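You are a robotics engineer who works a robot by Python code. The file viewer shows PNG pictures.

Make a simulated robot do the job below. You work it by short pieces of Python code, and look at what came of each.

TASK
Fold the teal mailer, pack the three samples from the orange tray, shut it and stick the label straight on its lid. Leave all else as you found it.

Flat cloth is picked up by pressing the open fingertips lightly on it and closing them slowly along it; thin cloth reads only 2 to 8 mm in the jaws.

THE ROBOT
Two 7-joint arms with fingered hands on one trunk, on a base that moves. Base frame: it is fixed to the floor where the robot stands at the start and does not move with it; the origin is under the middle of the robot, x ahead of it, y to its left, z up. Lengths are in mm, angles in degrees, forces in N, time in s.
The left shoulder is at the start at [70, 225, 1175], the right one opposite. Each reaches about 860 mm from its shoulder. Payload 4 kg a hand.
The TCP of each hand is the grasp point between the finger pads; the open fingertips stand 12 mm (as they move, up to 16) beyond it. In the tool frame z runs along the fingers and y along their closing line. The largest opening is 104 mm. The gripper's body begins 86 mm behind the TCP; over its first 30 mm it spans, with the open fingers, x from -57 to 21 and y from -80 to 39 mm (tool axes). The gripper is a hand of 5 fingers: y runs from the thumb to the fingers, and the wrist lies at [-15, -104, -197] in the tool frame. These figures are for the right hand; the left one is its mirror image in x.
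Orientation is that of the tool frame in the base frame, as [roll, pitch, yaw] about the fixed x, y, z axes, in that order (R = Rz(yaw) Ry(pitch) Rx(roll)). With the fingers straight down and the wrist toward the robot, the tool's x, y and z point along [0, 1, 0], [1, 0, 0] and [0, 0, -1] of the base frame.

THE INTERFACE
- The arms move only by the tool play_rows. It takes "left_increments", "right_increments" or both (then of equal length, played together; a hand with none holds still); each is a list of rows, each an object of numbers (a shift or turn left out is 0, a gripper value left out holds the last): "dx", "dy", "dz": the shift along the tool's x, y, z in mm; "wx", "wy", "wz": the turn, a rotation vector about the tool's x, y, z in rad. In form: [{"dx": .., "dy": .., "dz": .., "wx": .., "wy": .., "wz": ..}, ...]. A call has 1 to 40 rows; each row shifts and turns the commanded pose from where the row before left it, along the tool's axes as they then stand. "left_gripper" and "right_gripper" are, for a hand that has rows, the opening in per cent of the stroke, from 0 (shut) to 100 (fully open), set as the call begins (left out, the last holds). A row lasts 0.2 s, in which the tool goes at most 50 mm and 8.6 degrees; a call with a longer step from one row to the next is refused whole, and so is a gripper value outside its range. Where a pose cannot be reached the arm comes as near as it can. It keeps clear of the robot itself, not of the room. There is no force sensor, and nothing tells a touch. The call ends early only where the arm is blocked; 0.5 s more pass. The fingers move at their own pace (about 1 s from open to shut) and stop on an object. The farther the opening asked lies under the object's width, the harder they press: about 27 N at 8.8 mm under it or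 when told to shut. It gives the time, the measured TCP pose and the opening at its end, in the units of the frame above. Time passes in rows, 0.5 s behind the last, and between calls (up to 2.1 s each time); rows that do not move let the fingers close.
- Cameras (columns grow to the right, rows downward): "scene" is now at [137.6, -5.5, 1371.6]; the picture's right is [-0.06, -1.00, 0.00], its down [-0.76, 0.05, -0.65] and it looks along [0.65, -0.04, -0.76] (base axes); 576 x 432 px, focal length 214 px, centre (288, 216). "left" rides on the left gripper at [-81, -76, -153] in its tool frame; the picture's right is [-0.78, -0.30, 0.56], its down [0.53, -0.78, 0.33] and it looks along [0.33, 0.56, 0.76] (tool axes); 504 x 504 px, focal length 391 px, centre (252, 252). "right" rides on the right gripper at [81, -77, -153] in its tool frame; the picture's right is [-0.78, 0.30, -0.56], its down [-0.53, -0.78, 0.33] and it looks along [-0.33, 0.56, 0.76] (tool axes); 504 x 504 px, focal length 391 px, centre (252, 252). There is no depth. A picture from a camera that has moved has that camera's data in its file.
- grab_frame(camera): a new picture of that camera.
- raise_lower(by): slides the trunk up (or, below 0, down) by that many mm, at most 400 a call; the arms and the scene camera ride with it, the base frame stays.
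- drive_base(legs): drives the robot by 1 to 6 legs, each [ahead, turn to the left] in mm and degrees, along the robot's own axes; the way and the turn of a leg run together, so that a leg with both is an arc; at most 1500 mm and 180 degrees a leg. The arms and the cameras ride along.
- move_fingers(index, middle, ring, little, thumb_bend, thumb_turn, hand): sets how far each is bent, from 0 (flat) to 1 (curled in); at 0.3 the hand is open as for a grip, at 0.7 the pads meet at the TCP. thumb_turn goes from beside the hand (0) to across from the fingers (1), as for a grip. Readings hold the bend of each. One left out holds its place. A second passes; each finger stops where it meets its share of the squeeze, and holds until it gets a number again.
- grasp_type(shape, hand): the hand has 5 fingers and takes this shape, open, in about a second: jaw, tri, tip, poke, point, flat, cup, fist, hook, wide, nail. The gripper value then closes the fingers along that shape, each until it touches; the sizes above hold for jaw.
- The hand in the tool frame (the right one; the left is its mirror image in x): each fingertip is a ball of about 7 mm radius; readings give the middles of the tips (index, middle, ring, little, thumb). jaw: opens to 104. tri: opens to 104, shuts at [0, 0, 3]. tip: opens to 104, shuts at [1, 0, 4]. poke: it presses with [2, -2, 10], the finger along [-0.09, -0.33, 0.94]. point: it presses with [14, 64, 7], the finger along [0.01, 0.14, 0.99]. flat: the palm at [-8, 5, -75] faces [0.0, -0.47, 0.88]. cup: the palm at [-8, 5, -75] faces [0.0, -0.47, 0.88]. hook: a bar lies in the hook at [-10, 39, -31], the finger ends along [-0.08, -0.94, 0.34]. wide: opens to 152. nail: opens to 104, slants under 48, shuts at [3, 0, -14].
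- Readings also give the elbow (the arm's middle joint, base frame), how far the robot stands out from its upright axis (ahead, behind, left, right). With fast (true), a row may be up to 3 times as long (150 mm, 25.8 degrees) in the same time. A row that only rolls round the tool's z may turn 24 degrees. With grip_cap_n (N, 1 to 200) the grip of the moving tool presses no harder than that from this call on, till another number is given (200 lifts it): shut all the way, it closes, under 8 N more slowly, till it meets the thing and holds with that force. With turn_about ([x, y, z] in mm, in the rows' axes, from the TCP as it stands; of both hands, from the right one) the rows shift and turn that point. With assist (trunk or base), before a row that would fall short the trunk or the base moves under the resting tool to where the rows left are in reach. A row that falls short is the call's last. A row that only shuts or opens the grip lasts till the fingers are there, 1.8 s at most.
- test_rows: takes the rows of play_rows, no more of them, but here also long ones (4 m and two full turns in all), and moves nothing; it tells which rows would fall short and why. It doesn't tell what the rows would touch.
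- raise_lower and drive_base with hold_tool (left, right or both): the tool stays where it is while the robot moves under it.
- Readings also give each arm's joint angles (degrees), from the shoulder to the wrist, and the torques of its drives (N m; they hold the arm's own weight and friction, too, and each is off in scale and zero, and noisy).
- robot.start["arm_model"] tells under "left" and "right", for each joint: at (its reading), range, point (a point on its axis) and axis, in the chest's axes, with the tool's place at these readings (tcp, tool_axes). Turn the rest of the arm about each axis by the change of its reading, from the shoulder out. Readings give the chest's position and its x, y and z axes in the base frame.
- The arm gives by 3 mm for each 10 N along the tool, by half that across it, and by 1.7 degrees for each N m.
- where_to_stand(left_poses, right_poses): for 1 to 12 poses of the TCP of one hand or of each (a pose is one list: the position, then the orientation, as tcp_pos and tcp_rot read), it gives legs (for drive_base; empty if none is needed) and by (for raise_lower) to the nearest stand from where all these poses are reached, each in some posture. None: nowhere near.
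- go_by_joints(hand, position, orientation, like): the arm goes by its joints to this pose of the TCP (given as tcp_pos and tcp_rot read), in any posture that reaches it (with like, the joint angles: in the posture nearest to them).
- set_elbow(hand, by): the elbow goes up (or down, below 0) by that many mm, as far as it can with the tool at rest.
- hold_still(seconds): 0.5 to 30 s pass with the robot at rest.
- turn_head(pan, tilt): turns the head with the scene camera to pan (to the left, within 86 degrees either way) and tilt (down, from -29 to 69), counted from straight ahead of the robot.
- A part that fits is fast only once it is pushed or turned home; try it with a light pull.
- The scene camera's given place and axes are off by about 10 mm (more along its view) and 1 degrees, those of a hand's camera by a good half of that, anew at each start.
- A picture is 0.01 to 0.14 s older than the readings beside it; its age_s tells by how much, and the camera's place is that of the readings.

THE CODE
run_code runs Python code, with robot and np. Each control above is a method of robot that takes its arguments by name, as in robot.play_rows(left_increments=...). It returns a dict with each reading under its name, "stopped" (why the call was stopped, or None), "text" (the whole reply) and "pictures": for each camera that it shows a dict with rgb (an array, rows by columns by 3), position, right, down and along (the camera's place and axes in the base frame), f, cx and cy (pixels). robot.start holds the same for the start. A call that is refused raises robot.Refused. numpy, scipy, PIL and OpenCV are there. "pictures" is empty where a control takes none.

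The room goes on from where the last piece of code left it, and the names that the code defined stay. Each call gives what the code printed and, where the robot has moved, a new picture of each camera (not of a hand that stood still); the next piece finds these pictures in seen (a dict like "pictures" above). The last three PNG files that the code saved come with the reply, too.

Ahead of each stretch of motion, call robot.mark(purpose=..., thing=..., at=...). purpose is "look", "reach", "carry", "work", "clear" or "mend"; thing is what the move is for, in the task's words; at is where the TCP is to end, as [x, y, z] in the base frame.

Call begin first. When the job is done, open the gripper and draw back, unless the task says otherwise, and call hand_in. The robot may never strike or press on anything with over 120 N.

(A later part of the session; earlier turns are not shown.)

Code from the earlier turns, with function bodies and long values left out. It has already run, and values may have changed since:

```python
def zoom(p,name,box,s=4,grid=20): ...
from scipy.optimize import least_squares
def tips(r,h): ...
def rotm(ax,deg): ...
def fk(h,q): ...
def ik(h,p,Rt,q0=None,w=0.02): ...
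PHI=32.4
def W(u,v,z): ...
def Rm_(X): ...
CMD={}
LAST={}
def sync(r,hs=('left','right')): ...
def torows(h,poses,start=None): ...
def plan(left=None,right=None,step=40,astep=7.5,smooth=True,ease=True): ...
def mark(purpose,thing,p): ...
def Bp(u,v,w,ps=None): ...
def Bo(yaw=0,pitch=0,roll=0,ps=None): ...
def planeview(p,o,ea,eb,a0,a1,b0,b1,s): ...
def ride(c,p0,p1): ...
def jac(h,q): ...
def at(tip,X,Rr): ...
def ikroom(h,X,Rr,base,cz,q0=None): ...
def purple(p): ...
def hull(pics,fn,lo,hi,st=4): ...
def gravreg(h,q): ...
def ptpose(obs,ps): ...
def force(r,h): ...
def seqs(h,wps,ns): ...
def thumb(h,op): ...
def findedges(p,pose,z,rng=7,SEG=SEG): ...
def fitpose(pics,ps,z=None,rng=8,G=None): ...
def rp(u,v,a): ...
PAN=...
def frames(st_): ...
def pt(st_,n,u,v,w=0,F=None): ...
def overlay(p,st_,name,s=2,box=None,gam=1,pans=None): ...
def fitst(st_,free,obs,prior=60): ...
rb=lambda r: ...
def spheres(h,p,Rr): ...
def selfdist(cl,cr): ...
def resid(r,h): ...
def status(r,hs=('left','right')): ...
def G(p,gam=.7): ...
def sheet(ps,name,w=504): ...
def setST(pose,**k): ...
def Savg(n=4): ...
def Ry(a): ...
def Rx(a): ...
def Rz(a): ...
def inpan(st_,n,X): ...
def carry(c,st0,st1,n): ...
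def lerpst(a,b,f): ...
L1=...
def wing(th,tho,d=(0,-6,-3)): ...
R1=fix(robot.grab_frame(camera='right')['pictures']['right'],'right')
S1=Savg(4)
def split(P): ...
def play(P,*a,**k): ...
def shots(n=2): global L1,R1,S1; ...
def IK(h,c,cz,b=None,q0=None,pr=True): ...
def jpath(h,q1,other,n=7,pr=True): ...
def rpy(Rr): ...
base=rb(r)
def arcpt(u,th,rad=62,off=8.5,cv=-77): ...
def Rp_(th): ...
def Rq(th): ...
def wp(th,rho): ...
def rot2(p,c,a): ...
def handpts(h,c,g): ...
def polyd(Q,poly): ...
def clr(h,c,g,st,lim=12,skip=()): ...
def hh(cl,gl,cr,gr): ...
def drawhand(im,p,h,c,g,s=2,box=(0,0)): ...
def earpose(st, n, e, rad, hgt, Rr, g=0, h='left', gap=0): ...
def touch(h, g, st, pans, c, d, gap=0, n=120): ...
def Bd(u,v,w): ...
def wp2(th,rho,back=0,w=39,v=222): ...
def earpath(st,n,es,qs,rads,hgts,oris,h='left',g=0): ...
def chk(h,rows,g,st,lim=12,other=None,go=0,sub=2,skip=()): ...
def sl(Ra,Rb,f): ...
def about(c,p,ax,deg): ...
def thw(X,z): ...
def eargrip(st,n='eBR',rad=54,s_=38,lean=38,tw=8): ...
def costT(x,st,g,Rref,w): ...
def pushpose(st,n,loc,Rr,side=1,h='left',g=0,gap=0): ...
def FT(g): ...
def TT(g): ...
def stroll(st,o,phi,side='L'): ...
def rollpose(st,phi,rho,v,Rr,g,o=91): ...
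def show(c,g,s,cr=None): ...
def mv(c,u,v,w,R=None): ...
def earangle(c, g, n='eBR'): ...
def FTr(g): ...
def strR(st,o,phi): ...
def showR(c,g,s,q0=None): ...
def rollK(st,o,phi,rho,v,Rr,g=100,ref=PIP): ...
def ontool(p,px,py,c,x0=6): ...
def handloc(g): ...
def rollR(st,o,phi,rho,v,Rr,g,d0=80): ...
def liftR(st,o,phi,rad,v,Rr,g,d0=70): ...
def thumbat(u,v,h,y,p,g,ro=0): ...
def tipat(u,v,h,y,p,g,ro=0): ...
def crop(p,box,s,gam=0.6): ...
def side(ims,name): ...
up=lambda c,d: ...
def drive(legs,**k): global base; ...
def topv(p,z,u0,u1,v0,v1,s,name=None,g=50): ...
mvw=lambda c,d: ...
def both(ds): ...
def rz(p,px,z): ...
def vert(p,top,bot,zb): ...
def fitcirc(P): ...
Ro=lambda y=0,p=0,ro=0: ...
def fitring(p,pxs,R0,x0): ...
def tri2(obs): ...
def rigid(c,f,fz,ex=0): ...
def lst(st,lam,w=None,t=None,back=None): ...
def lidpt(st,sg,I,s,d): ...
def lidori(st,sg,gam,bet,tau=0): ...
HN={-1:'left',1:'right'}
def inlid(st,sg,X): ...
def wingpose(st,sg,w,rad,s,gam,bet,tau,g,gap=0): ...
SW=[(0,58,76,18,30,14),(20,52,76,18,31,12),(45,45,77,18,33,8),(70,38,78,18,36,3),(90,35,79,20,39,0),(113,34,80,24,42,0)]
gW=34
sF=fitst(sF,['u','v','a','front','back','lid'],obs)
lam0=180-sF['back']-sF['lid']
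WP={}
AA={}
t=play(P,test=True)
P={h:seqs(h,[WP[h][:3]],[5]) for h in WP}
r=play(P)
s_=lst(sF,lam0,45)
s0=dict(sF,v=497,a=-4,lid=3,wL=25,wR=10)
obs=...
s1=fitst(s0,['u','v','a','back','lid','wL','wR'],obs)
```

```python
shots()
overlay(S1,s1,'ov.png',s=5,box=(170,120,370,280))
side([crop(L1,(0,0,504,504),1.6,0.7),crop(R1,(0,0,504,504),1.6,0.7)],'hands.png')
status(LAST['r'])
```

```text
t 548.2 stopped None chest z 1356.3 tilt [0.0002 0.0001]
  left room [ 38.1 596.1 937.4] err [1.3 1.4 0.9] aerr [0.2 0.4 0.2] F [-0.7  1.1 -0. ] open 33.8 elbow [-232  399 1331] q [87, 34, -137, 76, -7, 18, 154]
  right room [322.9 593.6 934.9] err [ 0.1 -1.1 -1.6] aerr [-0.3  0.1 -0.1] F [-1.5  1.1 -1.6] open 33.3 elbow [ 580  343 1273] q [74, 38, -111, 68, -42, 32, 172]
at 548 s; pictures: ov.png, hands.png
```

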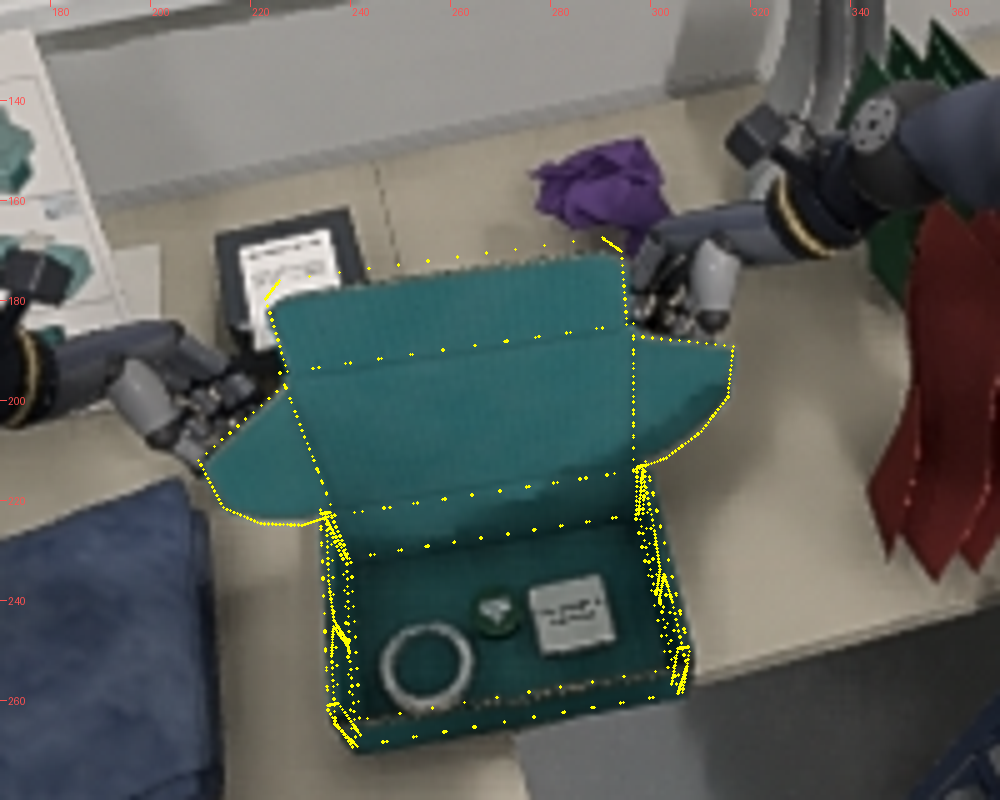

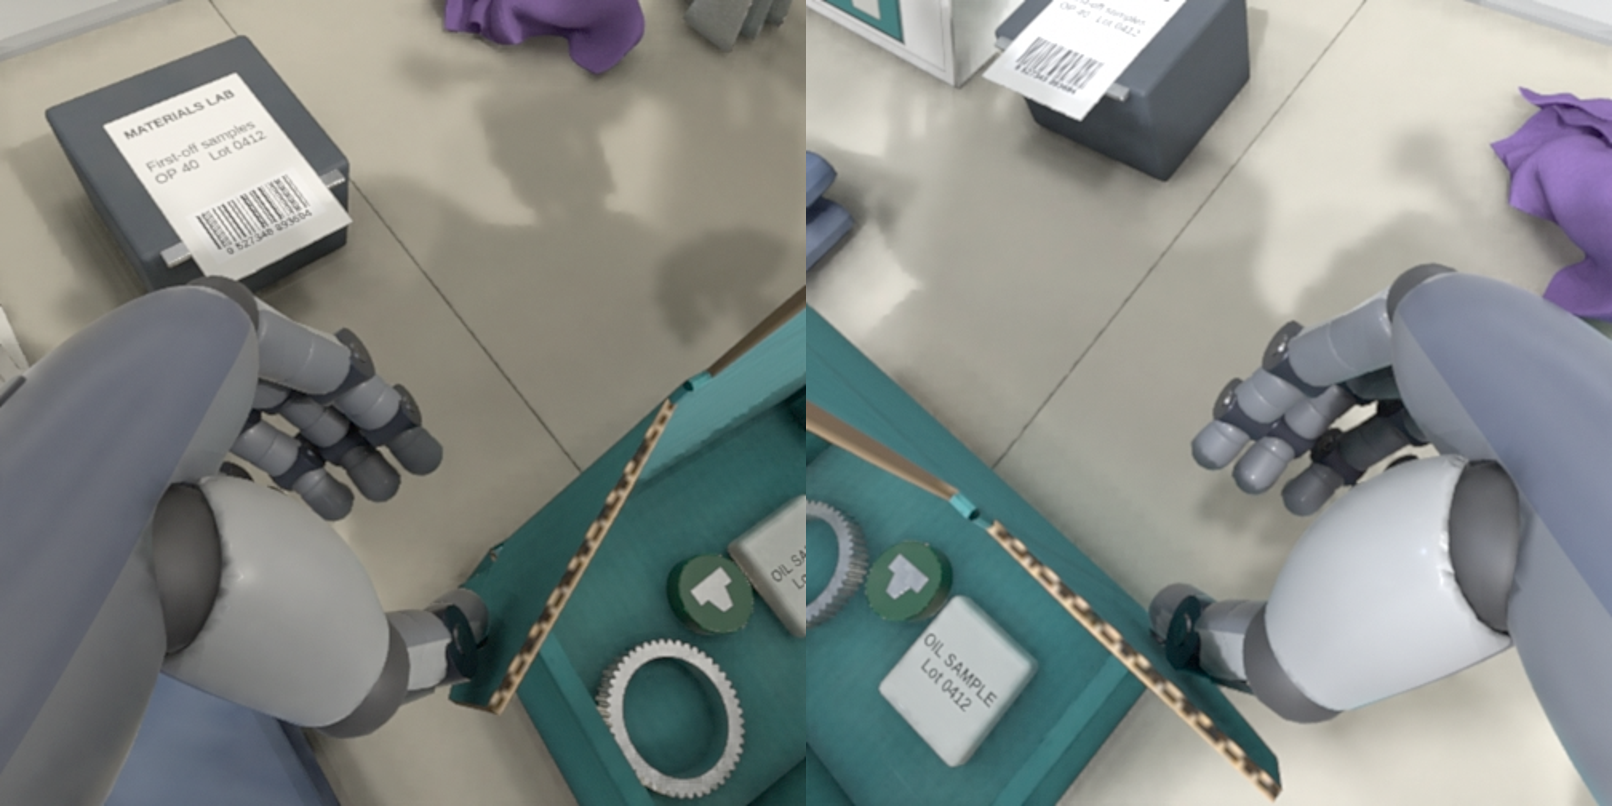

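```python
for h in ('left','right'):
    c=CMD[h]; print(h,Rm_(c[0]).round(),[Rm_(c[1][:,k]).round(2) for k in range(3)],'wrist',Rm_(c[0]+c[1]@[15*(1 if h=='left' else -1),-104,-197]).round())
print(base)
```

```text
left [ 37. 595. 936.] [array([-0.8 ,  0.11, -0.59]), array([ 0.31,  0.92, -0.25]), array([ 0.52, -0.38, -0.77])] wrist [-109.  576. 1104.]
right [323. 595. 936.] [array([-0.8 , -0.11,  0.59]), array([-0.31,  0.92, -0.25]), array([-0.52, -0.38, -0.77])] wrist [ 469.  576. 1104.]
(np.float64(153.6972732554613), np.float64(32.97875367317654), 29.8)
at 548 s; pictures: none, as the robot has not moved
```

```python
sC=dict(s1); sC.update(back=93,lid=-8.6,front=84)
pose=np.array([*W(sC['u'],sC['v'],0)[:2],sC['a']+PHI])
Rt=lidori(sC,1,0,0,0)
cP=(lidpt(sC,1,115,164,0),Rt)
c=CMD['right']
wp=[(c[0]+W(8,10,25),c[1]),(lidpt(sC,1,-55,150,-22),sl(c[1],Rt,.5)),(lidpt(sC,1,-45,180,0),sl(c[1],Rt,.9)),(lidpt(sC,1,10,180,0),Rt),(lidpt(sC,1,85,172,0),Rt),cP]
P=plan(right=wp,step=35,astep=7)
chk('right',P['right'],45,sC,14,other=CMD['left'],go=34)
t=play(P,test=True)
# squared state
sQ=dict(sC); sQ.update(u=182,v=507,a=-1)
cQ=carry(cP,sC,sQ,'lid')
for w in SW:
    cl=wingpose(sQ,-1,*w,34); print(w[0],hh(cl,34,cQ,3),clr('left',cl,34,{**sQ,'wL':w[0]},8)); IK('left',cl,1357,q0=[87,34,-137,76,-7,18,154])
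```

```text
0 [132 121 169] {'wR': (-3, 'thT')} (244, 'idxT', 'idxT') wrist [ 473  580 1117]
1 [141 123 190] {'wR': (-1, 'thT')} (256, 'idxT', 'idxT') wrist [ 471  573 1148]
2 [152 117 205] {'wR': (-5, 'thT')} (270, 'idxT', 'idxT') wrist [ 460  554 1175]
3 [161 111 220] {'wR': (6, 'thT')} (283, 'idxT', 'idxT') wrist [ 446  535 1198]
4 [163 104 234] {} (278, 'cam', 'cam') wrist [ 423  517 1219]
5 [159  97 248] {} (257, 'cam', 'cam') wrist [ 394  499 1235]
6 [145  91 256] {} (228, 'cam', 'cam') wrist [ 357  488 1244]
7 [114  90 258] {} (191, 'cam', 'cam') wrist [ 316  487 1245]
8 [ 79  90 256] {} (155, 'cam', 'cam') wrist [ 278  489 1243]
9 [ 45  90 252] {} (123, 'cam', 'cam') wrist [ 244  492 1239]
10 [ 11  89 246] {'tuck': (13, 'palm')} (91, 'cam', 'cam') wrist [ 210  495 1233]
11 [ -5  89 242] {'tuck': (10, 'palm')} (76, 'cam', 'cam') wrist [ 195  496 1229]
12 rows: right hand would fall short: row 4, 5, 6, 7, 8, 9, 10, 11 (row 4: joint 3, 7 at its end (1 is at the shoulder); short by 19.0 mm and 7.0 degrees; another posture of the arm reaches the last pose; with assist the robot looks for a place from which the rows are in reach)
right fingertips at the last pose, as now bent (base frame): [[610.0, 169.0, 1016.0], [619.0, 155.0, 1015.0], [627.0, 140.0, 1019.0], [636.0, 128.0, 1032.0], [568.0, 142.0, 1022.0]]
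0 (95, 'cam', 'cam') {'wL': (-1, 'thT')}
left [85, 30, -135, 62, -12, 30, 160] e 0.0 elbow [-208  410 1315] wrist [-117  620 1105]
20 (81, 'cam', 'cam') {'wL': (-1, 'thT')}
left [87, 32, -137, 70, -9, 24, 156] e 0.0 elbow [-221  405 1326] wrist [-114  596 1106]
45 (65, 'cam', 'cam') {'wL': (-1, 'thT')}
left [87, 35, -137, 78, -4, 17, 150] e 0.0 elbow [-234  398 1330] wrist [-106  569 1104]
70 (56, 'cam', 'cam') {'lid': (4, 'idxT'), 'wL': (-1, 'thT')}
left [85, 38, -132, 83, -1, 11, 141] e 0.0 elbow [-247  388 1319] wrist [ -98  549 1098]
90 (55, 'cam', 'cam') {'lid': (0, 'idxT'), 'wL': (-1, 'thT')}
left [80, 40, -126, 82, -2, 12, 138] e 0.0 elbow [-254  381 1301] wrist [ -94  545 1091]
113 (54, 'cam', 'cam') {'lid': (-1, 'idxT'), 'wL': (-1, 'thT')}
left [77, 38, -122, 78, -4, 19, 138] e 0.0 elbow [-245  383 1287] wrist [ -88  559 1083]
at 548 s; pictures: scene
```

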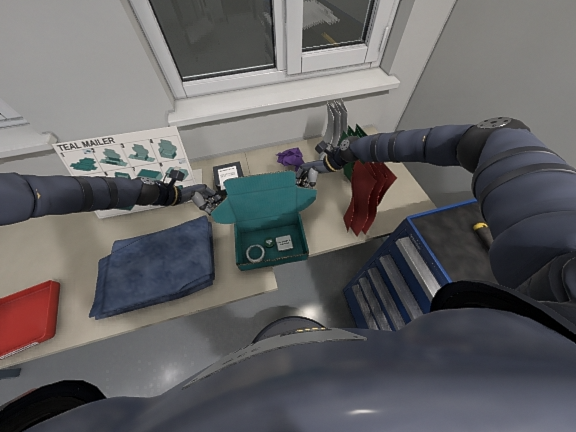

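```python
def fam(h,c,cz,q0,steps=14,dz=0.12):
    # family of postures at the same pose: walk the null space both ways
    Rz_=rotm([0,0,1],base[2]); cc=W(base[0],base[1],cz); out=[]
    p=Rz_.T@(c[0]-cc); Rr=Rz_.T@c[1]
    q,e=ik(h,p,Rr,q0)
    for sgn in (1,-1):
        qq=q.copy(); prev=None; L=[]
        for i in range(steps):
            J=jac(h,qq); n=np.linalg.svd(J)[2][-1]
            if prev is None: n=n*np.sign(n[2])*sgn
            elif n@prev<0: n=-n
            prev=n; qq,e=ik(h,p,Rr,qq+n*22)
            if e>2: break
            L.append(qq.copy())
        out=(L[::-1]+[q]) if sgn==1 else out+L
    for qq in out:
        Pp=fk(h,qq)[2]; print('  ',qq.round().astype(int).tolist(),'elbow',Rm_(Rz_@Pp[3]+cc).round().astype(int))
qR=LAST['r']['right_joint angles']
print('now'); fam('right',CMD['right'],1357,qR)
print('pinch'); fam('right',cP,1357,[25,20,-25,90,20,-50,0])
```

```text
now
   [81, 35, -126, 68, -22, 28, 160] elbow [ 569  359 1304]
   [81, 35, -126, 68, -22, 28, 160] elbow [ 569  359 1304]
   [81, 35, -126, 68, -22, 28, 160] elbow [ 569  359 1304]
   [81, 35, -126, 68, -22, 28, 160] elbow [ 569  359 1304]
   [81, 35, -126, 68, -22, 28, 160] elbow [ 569  359 1304]
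   [81, 35, -126, 68, -22, 28, 160] elbow [ 569  359 1304]
   [81, 35, -126, 68, -22, 28, 160] elbow [ 569  359 1304]
   [81, 35, -126, 68, -22, 28, 160] elbow [ 569  359 1304]
   [81, 35, -126, 68, -22, 28, 160] elbow [ 569  359 1304]
   [81, 35, -126, 68, -22, 28, 160] elbow [ 569  359 1304]
   [81, 35, -126, 68, -22, 28, 160] elbow [ 569  359 1304]
   [81, 35, -126, 68, -22, 28, 160] elbow [ 569  359 1303]
   [81, 35, -126, 68, -22, 28, 160] elbow [ 570  359 1303]
   [81, 35, -126, 68, -23, 28, 161] elbow [ 570  359 1303]
   [81, 35, -125, 68, -24, 28, 161] elbow [ 571  358 1301]
   [84, 33, -132, 68, -11, 27, 153] elbow [ 561  367 1315]
   [85, 32, -135, 68, -7, 27, 151] elbow [ 558  370 1319]
   [86, 32, -136, 68, -6, 27, 150] elbow [ 557  371 1321]
   [86, 32, -136, 68, -5, 27, 149] elbow [ 556  371 1321]
   [86, 32, -136, 68, -5, 27, 149] elbow [ 556  371 1321]
   [86, 32, -136, 68, -5, 27, 149] elbow [ 556  371 1321]
   [86, 32, -136, 68, -5, 27, 149] elbow [ 556  371 1321]
   [86, 32, -136, 68, -5, 27, 149] elbow [ 556  371 1321]
   [86, 32, -136, 68, -5, 27, 149] elbow [ 556  371 1321]
   [86, 32, -136, 68, -5, 27, 149] elbow [ 556  371 1322]
   [86, 32, -136, 68, -5, 27, 149] elbow [ 556  371 1322]
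   [86, 32, -136, 68, -5, 27, 149] elbow [ 556  371 1322]
   [86, 32, -136, 68, -5, 27, 149] elbow [ 556  371 1322]
   [86, 32, -136, 68, -5, 27, 149] elbow [ 556  371 1322]
pinch
   [32, -2, -36, 95, -2, -97, 39] elbow [ 370  282 1087]
   [32, -2, -36, 95, -2, -97, 39] elbow [ 370  282 1087]
   [32, -2, -36, 95, -2, -97, 39] elbow [ 370  282 1087]
   [32, -1, -36, 95, -2, -97, 39] elbow [ 370  282 1087]
   [32, -1, -36, 95, -2, -97, 39] elbow [ 370  282 1087]
   [32, -1, -37, 95, -2, -97, 39] elbow [ 370  282 1087]
   [32, -1, -37, 95, -2, -97, 39] elbow [ 370  283 1087]
   [32, -1, -37, 95, -2, -97, 39] elbow [ 370  283 1087]
   [32, -1, -37, 95, -2, -97, 39] elbow [ 371  283 1087]
   [32, -1, -37, 95, -2, -98, 39] elbow [ 371  283 1087]
   [33, -1, -37, 95, -1, -98, 40] elbow [ 373  284 1088]
   [33, -1, -38, 95, -1, -98, 40] elbow [ 375  285 1089]
   [33, 0, -38, 95, 0, -98, 41] elbow [ 378  287 1090]
   [34, 1, -40, 95, 1, -98, 42] elbow [ 383  290 1092]
   [35, 2, -41, 95, 3, -97, 44] elbow [ 390  295 1096]
   [49, 14, -61, 95, 21, -93, 63] elbow [ 454  342 1153]
   [64, 19, -80, 95, 35, -86, 77] elbow [ 481  376 1220]
   [75, 19, -94, 95, 43, -79, 85] elbow [ 485  395 1273]
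   [82, 18, -102, 95, 48, -74, 90] elbow [ 481  404 1306]
   [85, 18, -107, 95, 51, -71, 93] elbow [ 477  407 1325]
   [87, 17, -109, 95, 52, -70, 94] elbow [ 474  409 1334]
   [88, 17, -110, 95, 52, -69, 95] elbow [ 473  410 1339]
   [88, 16, -111, 95, 53, -69, 95] elbow [ 472  410 1341]
   [89, 16, -111, 95, 53, -68, 95] elbow [ 471  410 1342]
   [89, 16, -111, 95, 53, -68, 95] elbow [ 471  410 1343]
   [89, 16, -111, 95, 53, -68, 95] elbow [ 471  410 1343]
   [89, 16, -111, 95, 53, -68, 95] elbow [ 471  410 1343]
   [89, 16, -111, 95, 53, -68, 95] elbow [ 471  410 1343]
   [89, 16, -111, 95, 53, -68, 95] elbow [ 471  410 1343]
at 548 s; pictures: none, as the robot has not moved
```

```python
def FKw(h,q,cz=1357):
    Rz_=rotm([0,0,1],base[2]); cc=W(base[0],base[1],cz); p,Rr,_=fk(h,q); return (Rz_@p+cc,Rz_@Rr)
cPre=(lidpt(sC,1,-30,180,0),Rt)
qT=IK('right',cPre,1357,q0=[75,19,-94,90,43,-79,95])
qR=np.array(LAST['r']['right_joint angles'])
for f in np.linspace(0,1,7):
    c_=FKw('right',qR*(1-f)+qT*f); print(round(f,2),inlid(sC,1,c_[0]),[Rm_(c_[1][:,k]).round(2) for k in range(3)])
c=CMD['right']
fs=[0.02,.15,.3,.45,.6,.8,1]
ps=[c[0]+W(6,14,8),c[0]+W(14,18,35),lidpt(sC,1,-50,140,-38),lidpt(sC,1,-58,160,-25),lidpt(sC,1,-58,172,-10),lidpt(sC,1,-48,180,-2),cPre[0]]
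wp=[(p,FKw('right',qR*(1-f)+qT*f)[1]) for p,f in zip(ps,fs)]; wp[-1]=cPre
wp+=[(lidpt(sC,1,85,172,0),Rt),cP]
P=plan(right=wp,step=35,astep=7)
chk('right',P['right'],45,sC,14,other=CMD['left'],go=34)
t=play(P,test=True)
```

```text
right [76, 43, -93, 108, 46, -72, 77] e 0.0 elbow [ 604  329 1296] wrist [ 339  482 1246]
0.0 [-18  78 -36] [array([-0.8 , -0.1 ,  0.59]), array([-0.31,  0.92, -0.25]), array([-0.52, -0.38, -0.76])]
0.17 [ 31 135 -74] [array([-0.73, -0.21,  0.66]), array([-0.23,  0.97,  0.05]), array([-0.65, -0.11, -0.75])]
0.33 [  47  183 -106] [array([-0.74, -0.21,  0.63]), array([-0.07,  0.97,  0.24]), array([-0.67,  0.14, -0.73])]
0.5 [  39  209 -121] [array([-0.82, -0.11,  0.57]), array([0.09, 0.95, 0.31]), array([-0.57,  0.3 , -0.76])]
0.67 [  19  209 -112] [array([-0.9 ,  0.04,  0.44]), array([0.17, 0.95, 0.27]), array([-0.41,  0.32, -0.86])]
0.83 [ -5 194 -71] [array([-0.96,  0.14,  0.24]), array([0.18, 0.98, 0.13]), array([-0.22,  0.17, -0.96])]
1.0 [-30 180   0] [array([-0.99,  0.1 , -0.  ]), array([ 0.1 ,  0.99, -0.1 ]), array([-0.01, -0.1 , -1.  ])]
0 [131 124 162] {'wR': (-1, 'thT')} (243, 'idxT', 'idxT') wrist [ 476  578 1107]
1 [136 132 175] {'wR': (6, 'thT')} (251, 'idxT', 'idxT') wrist [ 489  565 1109]
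2 [140 134 188] {'wR': (7, 'th2')} (258, 'idxT', 'idxT') wrist [ 498  545 1108]
3 [148 131 200] {'wR': (4, 'th2')} (270, 'idxT', 'idxT') wrist [ 505  518 1109]
4 [158 125 213] {'wR': (0, 'thT')} (284, 'idxT', 'idxT') wrist [ 509  489 1109]
5 [165 119 225] {'wR': (2, 'thT')} (295, 'idxT', 'idxT') wrist [ 501  460 1116]
6 [168 111 237] {'wR': (11, 'thT')} (304, 'idxT', 'idxT') wrist [ 485  435 1127]
7 [168 103 246] {} (307, 'idxT', 'thT') wrist [ 461  418 1146]
8 [166  98 251] {} (307, 'idxT', 'thT') wrist [ 439  414 1167]
9 [162  95 255] {} (291, 'cam', 'cam') wrist [ 416  419 1188]
10 [157  93 257] {} (270, 'cam', 'cam') wrist [ 394  428 1206]
11 [152  92 258] {} (253, 'cam', 'cam') wrist [ 378  444 1221]
12 [147  91 258] {} (235, 'cam', 'cam') wrist [ 361  461 1234]
13 [138  91 258] {} (213, 'cam', 'cam') wrist [ 339  480 1243]
14 [112  90 256] {} (186, 'cam', 'cam') wrist [ 311  486 1243]
15 [ 78  90 254] {} (154, 'cam', 'cam') wrist [ 277  489 1241]
16 [ 44  90 251] {} (122, 'cam', 'cam') wrist [ 243  492 1238]
17 [ 10  89 246] {'tuck': (13, 'palm')} (90, 'cam', 'cam') wrist [ 210  495 1233]
18 [ -5  89 242] {'tuck': (10, 'palm')} (76, 'cam', 'cam') wrist [ 195  496 1229]
19 rows: every row is in reach
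right fingertips at the last pose, as now bent (base frame): [[610.0, 170.0, 1016.0], [619.0, 155.0, 1016.0], [627.0, 140.0, 1020.0], [636.0, 129.0, 1032.0], [568.0, 142.0, 1022.0]]
at 548 s; pictures: scene
```

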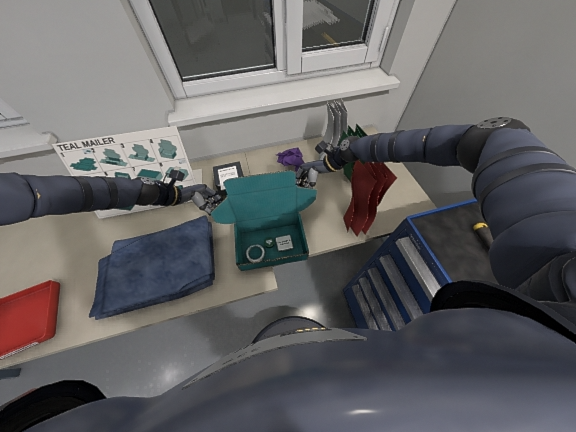

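```python
c=CMD['right']
fs=[0.02,.12,.24,.42,.62,.82,1]
ps=[c[0]+W(3,16,8),lidpt(sC,1,-20,120,-58),lidpt(sC,1,-28,160,-58),lidpt(sC,1,-42,182,-42),lidpt(sC,1,-52,186,-16),lidpt(sC,1,-46,182,-2),cPre[0]]
wp=[(p,FKw('right',qR*(1-f)+qT*f)[1]) for p,f in zip(ps,fs)]; wp[-1]=cPre
wp+=[(lidpt(sC,1,85,172,0),Rt),cP]
P=plan(right=wp,step=35,astep=8)
chk('right',P['right'],40,sC,14,other=CMD['left'],go=34)
t=robot.test_rows(right_increments=torows('right',split(P)['right'])); print(t['text'][:300])
```

```text
0 [129 126 163] {'wR': (2, 'thT')} (242, 'idxT', 'idxT') wrist [ 474  580 1108]
1 [130 138 181] {'wR': (12, 'thT')} (247, 'idxT', 'idxT') wrist [ 484  571 1114]
2 [133 143 203] {} (256, 'idx2', 'idxT') wrist [ 492  552 1121]
3 [138 144 226] {} (269, 'idx2', 'idxT') wrist [ 496  528 1130]
4 [145 140 243] {} (282, 'idx2', 'idxT') wrist [ 491  498 1139]
5 [152 131 254] {} (294, 'idx2', 'idxT') wrist [ 482  465 1141]
6 [158 119 259] {} (301, 'idxT', 'thT') wrist [ 463  440 1157]
7 [161 107 262] {} (304, 'idxT', 'thT') wrist [ 440  421 1170]
8 [160 100 261] {} (293, 'cam', 'cam') wrist [ 419  423 1190]
9 [157  95 260] {} (271, 'cam', 'cam') wrist [ 395  428 1207]
10 [152  92 259] {} (252, 'cam', 'cam') wrist [ 377  443 1222]
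11 [146  91 259] {} (233, 'cam', 'cam') wrist [ 359  463 1235]
12 [135  91 258] {} (208, 'cam', 'cam') wrist [ 333  483 1245]
13 [108  90 256] {} (182, 'cam', 'cam') wrist [ 307  486 1243]
14 [ 75  90 254] {} (151, 'cam', 'cam') wrist [ 274  489 1241]
15 [ 42  90 251] {} (120, 'cam', 'cam') wrist [ 241  492 1238]
16 [ 10  89 246] {'tuck': (13, 'palm')} (90, 'cam', 'cam') wrist [ 209  495 1233]
17 [ -5  89 242] {'tuck': (10, 'palm')} (76, 'cam', 'cam') wrist [ 195  496 1229]
every row is in reach
right fingertips at the last pose, as now bent (base frame): [[610.0, 169.0, 1016.0], [619.0, 155.0, 1016.0], [626.0, 140.0, 1020.0], [636.0, 129.0, 1033.0], [568.0, 142.0, 1022.0]]
at 548 s; pictures: scene
```

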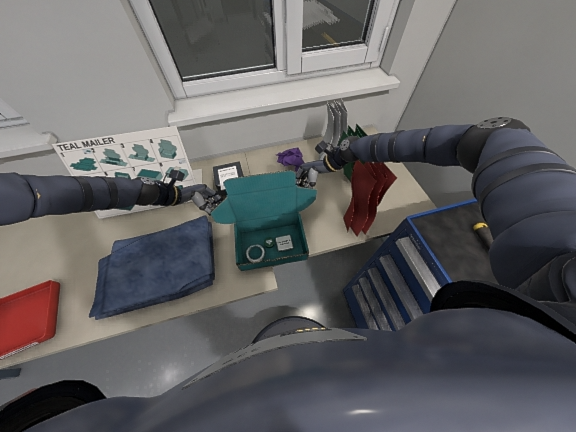

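```python
mark('reach','tuck flap of the teal mailer',cP[0])
rest=P['right'][13:]
r=play({'right':P['right'][:13]},rg=40)
shots()
overlay(R1,sC,'ovr.png',s=1.8,pans=['lid','tuck','wR','wL','back','front','tR','tL'],gam=.7)
overlay(S1,sC,'ov.png',s=5,box=(170,120,370,280),pans=['lid','tuck','wR','wL','back','front','tR','tL'])
```

```text
t 551.6 stopped None chest z 1356.3 tilt [0.0003 0.0001]
  right room [ 327.3  570.3 1037.2] err [ 0.5  1.3 -1.5] aerr [-0.2 -0.  -0.2] F [-0.2  0.5 -0.6] open 39.1 elbow [ 572  360 1399] q [101, 35, -125, 107, 54, -56, 92]
at 552 s; pictures: scene, right, ovr.png, ov.png
```

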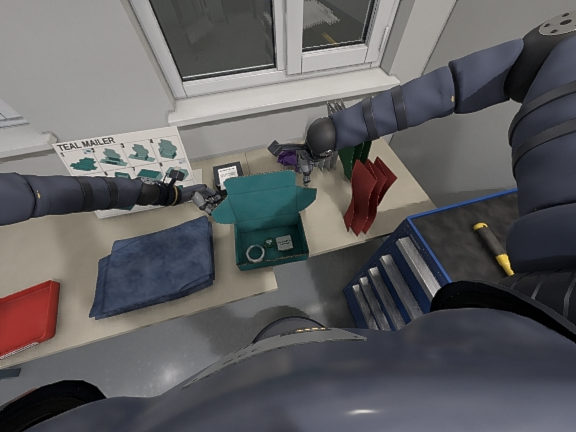

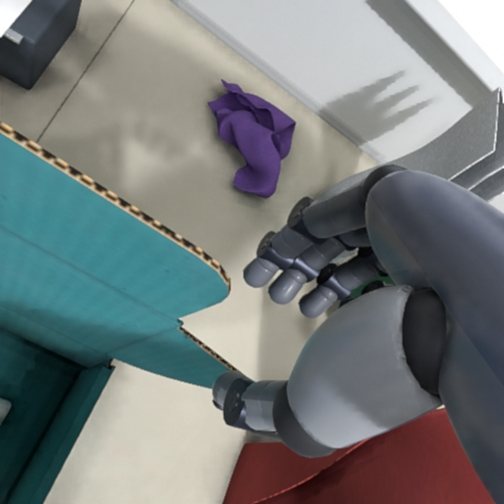

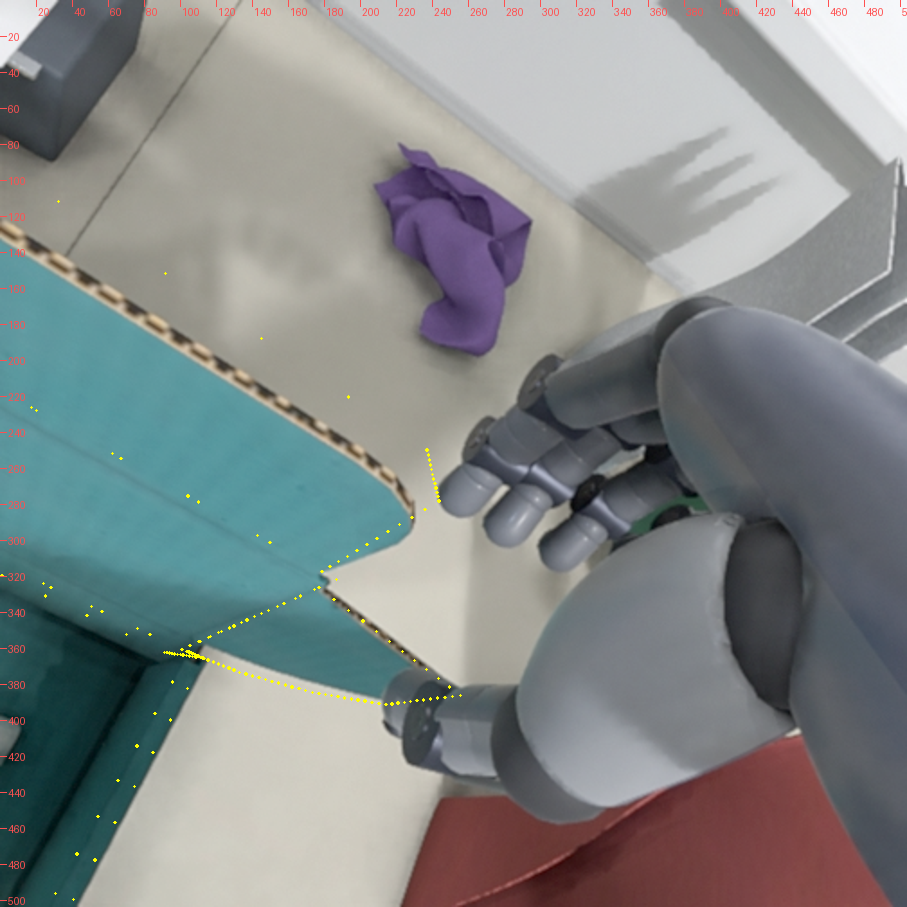

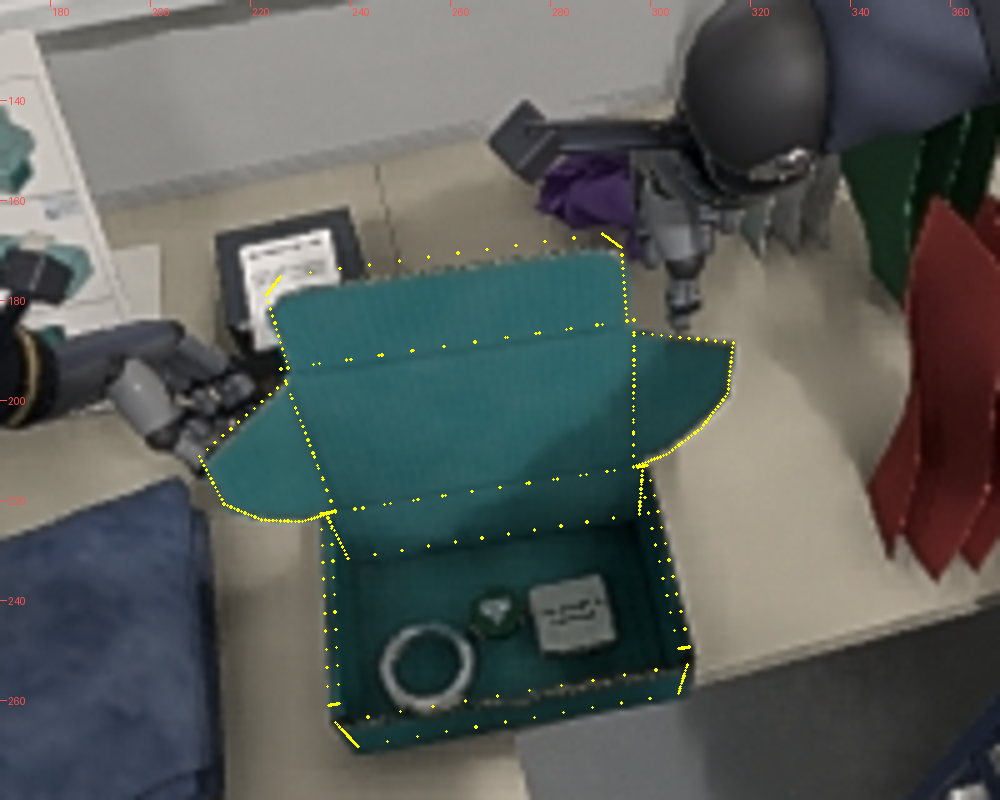

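```python
def ray(p,px):
    d=p['along']+p['right']*(px[0]-p['cx'])/p['f']+p['down']*(px[1]-p['cy'])/p['f']; return p['position'],d/np.linalg.norm(d)
def linefit(st,obs,n='lid',x0=(380,0)):
    # a line along the panel's u axis: find (v,w) in the panel frame
    def res(x):
        o=[]
        for p,px in obs:
            a,d=ray(p,px); A=pt(st,n,0,x[0],x[1]); e=frames(st)[n][0][:,0]; nn=np.cross(d,e); o.append((A-a)@nn/np.linalg.norm(nn))
        return o
    s=least_squares(res,x0); print(s.x.round(1),np.round(s.fun,1)); return s.x
zoom(S1,'z1.png',(215,160,305,200),10,10); zoom(R1,'z2.png',(0,100,260,380),3.5,20)
```

```text
at 552 s; pictures: z1.png, z2.png
```

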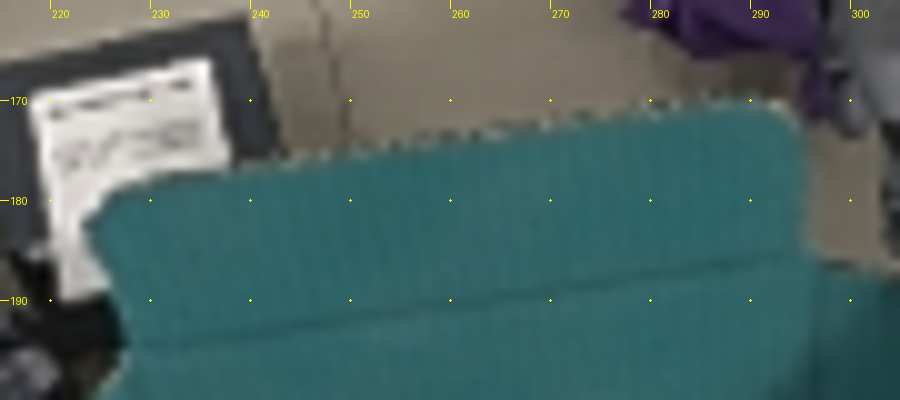

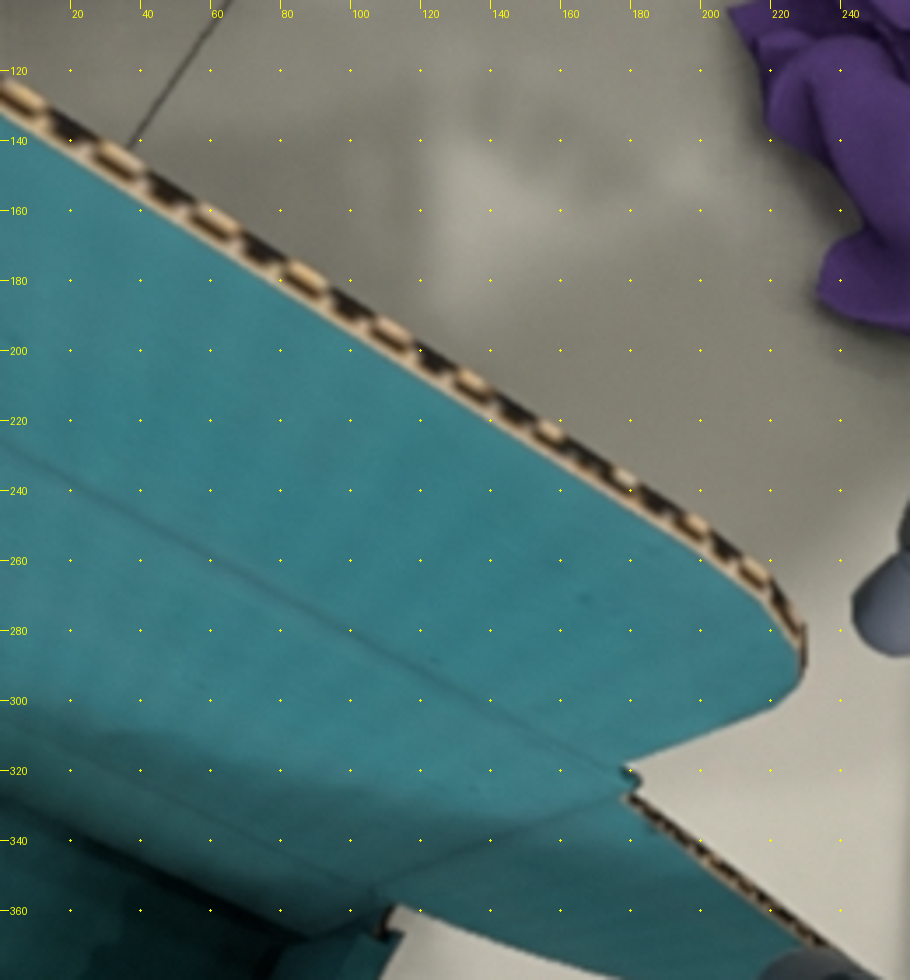

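```python
linefit(sC,[(S1,(240,176.3)),(S1,(280,171.2)),(R1,(0,127)),(R1,(100,188)),(R1,(180,238))])
linefit(sC,[(S1,(232,194.3)),(S1,(290,186)),(R1,(0,226)),(R1,(100,279)),(R1,(176,321))],x0=(308,0))
for px in [(177,319),(183,323),(179,327),(230,288),(215,262),(108,358),(236,370)]:
    a,d=ray(R1,px); a_=inpan(sC,'lid',a); d_=d@frames(sC)['lid'][0]; k=(2-a_[2])/d_[2]; print(px,(a_+k*d_).round(1))
for px in [(226,195),(295.5,185.5),(223.5,182),(295,175),(316,189)]:
    a,d=ray(S1,px); a_=inpan(sC,'lid',a); d_=d@frames(sC)['lid'][0]; k=(2-a_[2])/d_[2]; print(px,(a_+k*d_).round(1))
```

```text
[372.8   4. ] [ 0.3 -0.3 -0.7  0.1  0.6]
[303.8   1. ] [-0.4  0.4 -0.7  0.3  0.4]
(177, 319) [104.7 310.4   2. ]
(183, 323) [108.3 309.7   2. ]
(179, 327) [109.6 302.8   2. ]
(230, 288) [102.6 360.6   2. ]
(215, 262) [ 90.2 370.    2. ]
(108, 358) [109.1 183.8   2. ]
(236, 370) [154.1 287.9   2. ]
(226, 195) [-111.8  304.9    2. ]
(295.5, 185.5) [106.  304.2   2. ]
(223.5, 182) [-105.   358.5    2. ]
(295, 175) [104.6 348.4   2. ]
(316, 189) [174.5 275.1   2. ]
at 552 s; pictures: none, as the robot has not moved
```

```python
PAN['tuck']=('lid',(0,307),(1,0),[(-106,307),(106,307),(103,360),(91,373),(-91,373),(-103,360)])
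cP=(lidpt(sC,1,115,160,1.5),Rt)
P=plan(right=[(lidpt(sC,1,10,178,1.5),Rt),(lidpt(sC,1,85,168,1.5),Rt),cP],step=38)
chk('right',P['right'],40,sC,14,other=CMD['left'],go=34)
r=play(P)
r=play({'right':[cP]},rg=0)
print(np.array([inlid(sC,1,x) for x in tips(r,'right')]))
```

```text
0 [118  90 257] {} (192, 'cam', 'cam') wrist [ 317  484 1244]
1 [ 82  89 254] {} (158, 'cam', 'cam') wrist [ 281  487 1241]
2 [ 47  88 249] {} (124, 'cam', 'cam') wrist [ 246  490 1236]
3 [ 11  87 242] {} (90, 'cam', 'cam') wrist [ 210  493 1229]
4 [ -5  87 238] {'tuck': (12, 'palm')} (75, 'cam', 'cam') wrist [ 195  494 1225]
t 553.2 stopped None chest z 1354.4 tilt [0.0001 0.0003]
  right room [ 187.   579.4 1017.8] err [-1.1 -0.1 -1.5] aerr [-0.2  0.  -0.2] F [-0.3  0.4 -0.5] open 39.1 elbow [ 454  413 1371] q [95, 13, -120, 94, 58, -62, 100]
t 555.4 stopped None chest z 1354.4 tilt [0.0002 0.0001]
  right room [ 186.3  580.6 1016.8] err [-1.8  1.2 -2.5] aerr [-0.2 -0.1  0.1] F [ 0.3  0.9 -2.7] open 0.2 elbow [ 453  414 1371] q [95, 13, -120, 94, 57, -62, 100]
[[124 154  -4]
 [104 155  -4]
 [ 89 158  -3]
 [ 75 171  -2]
 [117 155   9]]
at 555 s; pictures: scene, right
```

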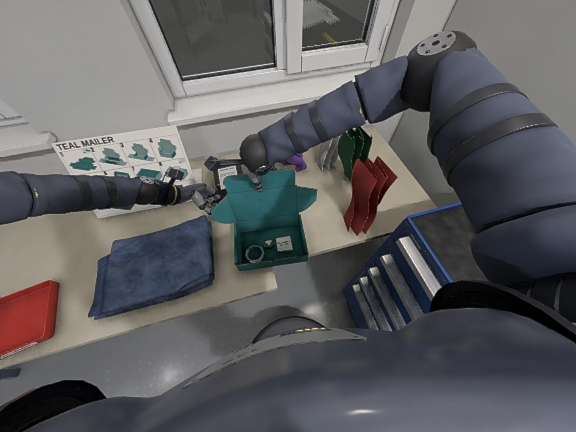

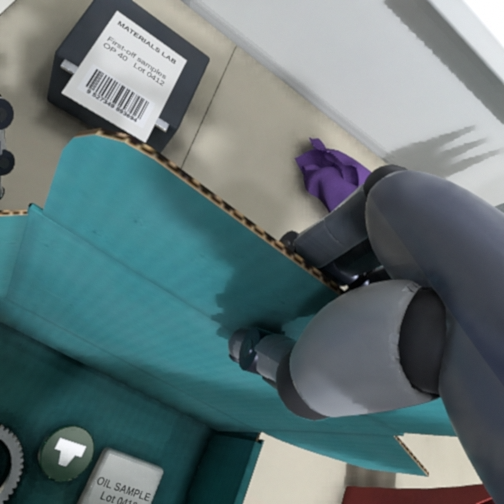

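```python
sQ=dict(sC); sQ.update(u=181,v=513,a=0.5)
cQ=up(carry(CMD['right'],sC,sQ,'lid'),2.5)
cLq=carry(CMD['left'],sC,sQ,'lid')
print(Rm_(cLq[0]-CMD['left'][0]),Rm_(cQ[0]-CMD['right'][0]))
P={'right':seqs('right',[cQ],[5]),'left':seqs('left',[cLq],[5])}
mark('work','teal mailer, squared on the table',cQ[0])
r=play(P)
shots()
overlay(R1,sQ,'ovr.png',s=1.8,pans=['lid','tuck','wR','wL','back','front','tR','tL','base'],gam=.7)
overlay(L1,sQ,'ovl.png',s=1.8,pans=['lid','tuck','wR','wL','back','front','tR','tL','base'],gam=.7)
overlay(S1,sQ,'ov.png',s=5,box=(170,120,370,280),pans=['lid','tuck','wR','wL','back','front','tR','tL'])
```

```text
[-13.12803021   3.75368354   0.        ] [-12.37242203  20.44797116   2.5       ]
t 556.9 stopped None chest z 1361.7 tilt [0.0005 0.    ]
  right room [ 175.4  601.2 1020.2] err [-0.3  1.2 -1.6] aerr [-0.4  0.1 -0.2] F [-0.8  0.7 -3.8] open 0.2 elbow [ 450  415 1361] q [91, 13, -116, 89, 57, -59, 89]
  left room [ 26.8 599.3 937.5] err [3.1 0.9 1. ] aerr [-0.1  0.3 -0.1] F [ 0.4  1.4 -1.1] open 35.2 elbow [-241  397 1335] q [87, 36, -137, 78, -5, 13, 156]
at 557 s; pictures: scene, right, left, ovr.png, ovl.png, ov.png
```

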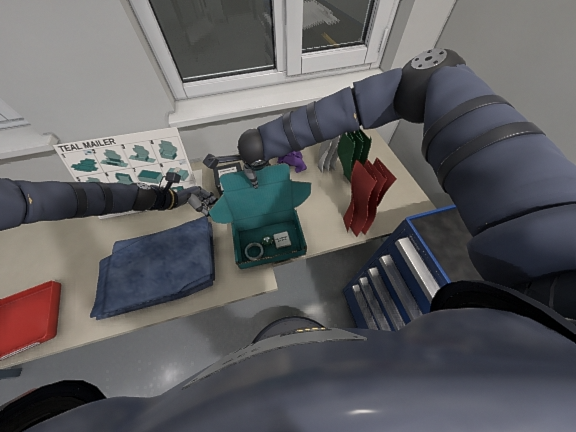

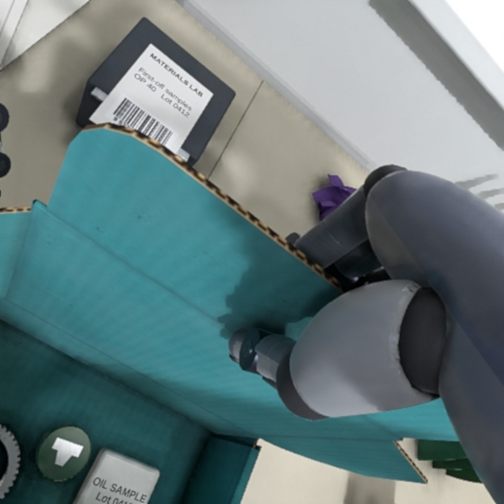

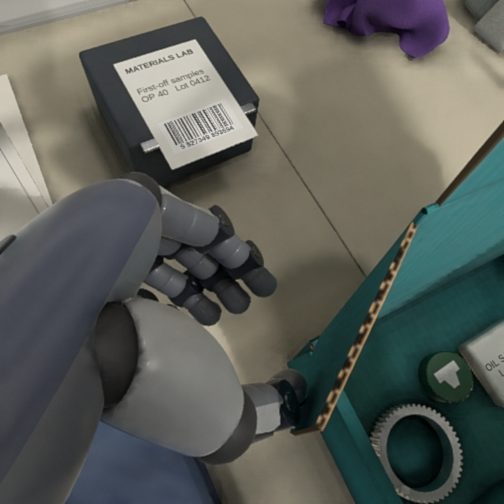

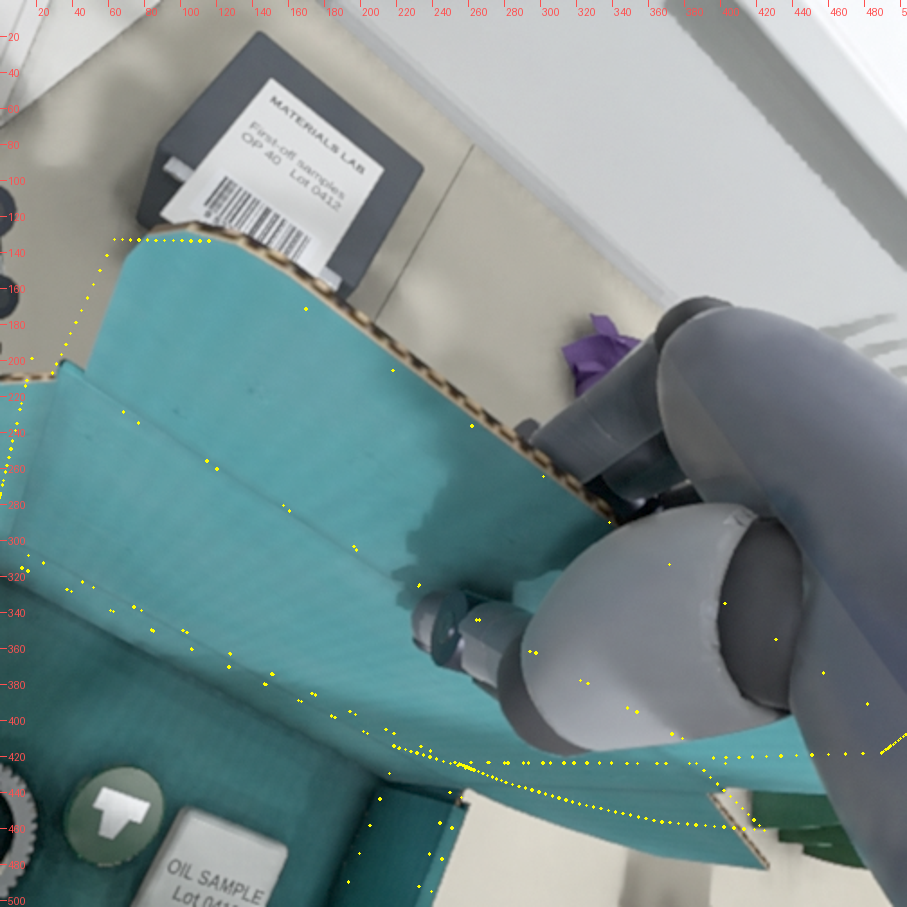

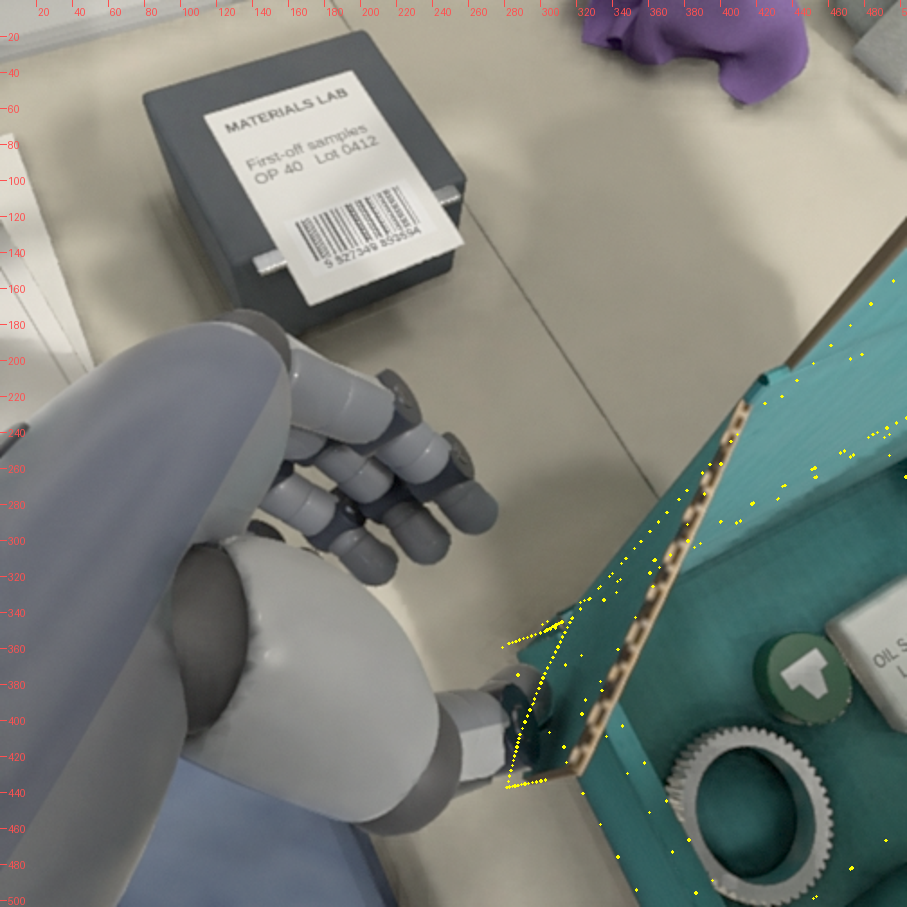

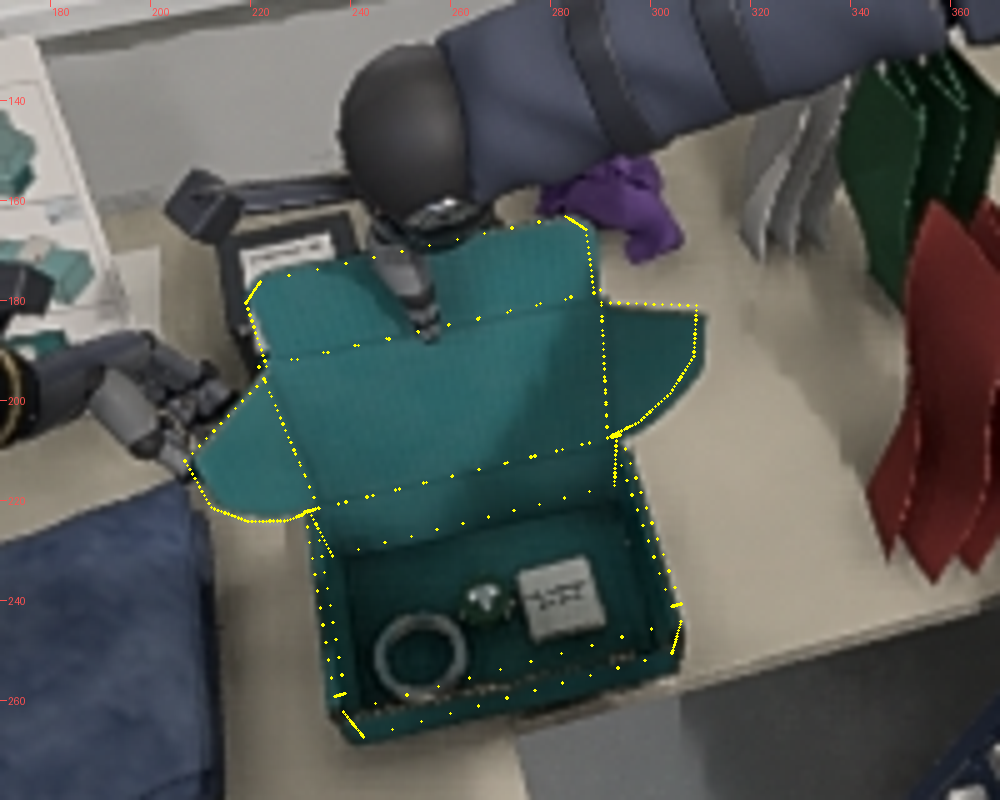

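```python
LLab3,RLab3=L1,R1
obs=[(R1,('lid',-110.5,305),(33,201)),(R1,('wR',110.5,297),(394,440)),(R1,('wR',177,275),(427,481)),
(L1,('wL',-110.5,297),(414,222)),(L1,('wL',-177,275),(320,430)),
(S1,('wR',177,275),(311,183)),(S1,('base',-121,-77),(240,268.5)),(S1,('base',121,-77),(305.5,254)),(S1,('wL',-177,275),(208.5,212)),(S1,('lid',110.5,157),(293,208))]
s2=fitst(sQ,['u','v','a','lid','wL','wR','back'],obs)
overlay(R1,s2,'ovr.png',s=1.8,pans=['lid','tuck','wR','wL','back','front','tR','tL','base'],gam=.7)
overlay(L1,s2,'ovl.png',s=1.8,pans=['lid','tuck','wR','wL','back','front','tR','tL','base'],gam=.7)
print(inlid(s2,-1,tips(LAST['r'],'left')[4]),inpan(s2,'wL',tips(LAST['r'],'left')[4]).round(1)); print(np.array([inlid(s2,1,x) for x in tips(LAST['r'],'right')]))
```

```text
{'u': 180.4, 'v': 506.5, 'a': -2.4, 'lid': -2.6, 'wL': 36.0, 'wR': 1.0, 'back': 88.0} res [ 0.1  0.9 -4.5 -0.2 -0.6 -0.1 -1.1  5.3  0.6 -7.2  0.4  0.2  0.6 -0.4
 -0.3 -0.3  0.6 -0.3 -0.3  0.4]
[-50  80  26] [-166.  236.   -8.]
[[124 157  -5]
 [107 158  -7]
 [ 92 161  -7]
 [ 77 174  -6]
 [119 158   7]]
at 557 s; pictures: ovr.png, ovl.png
```

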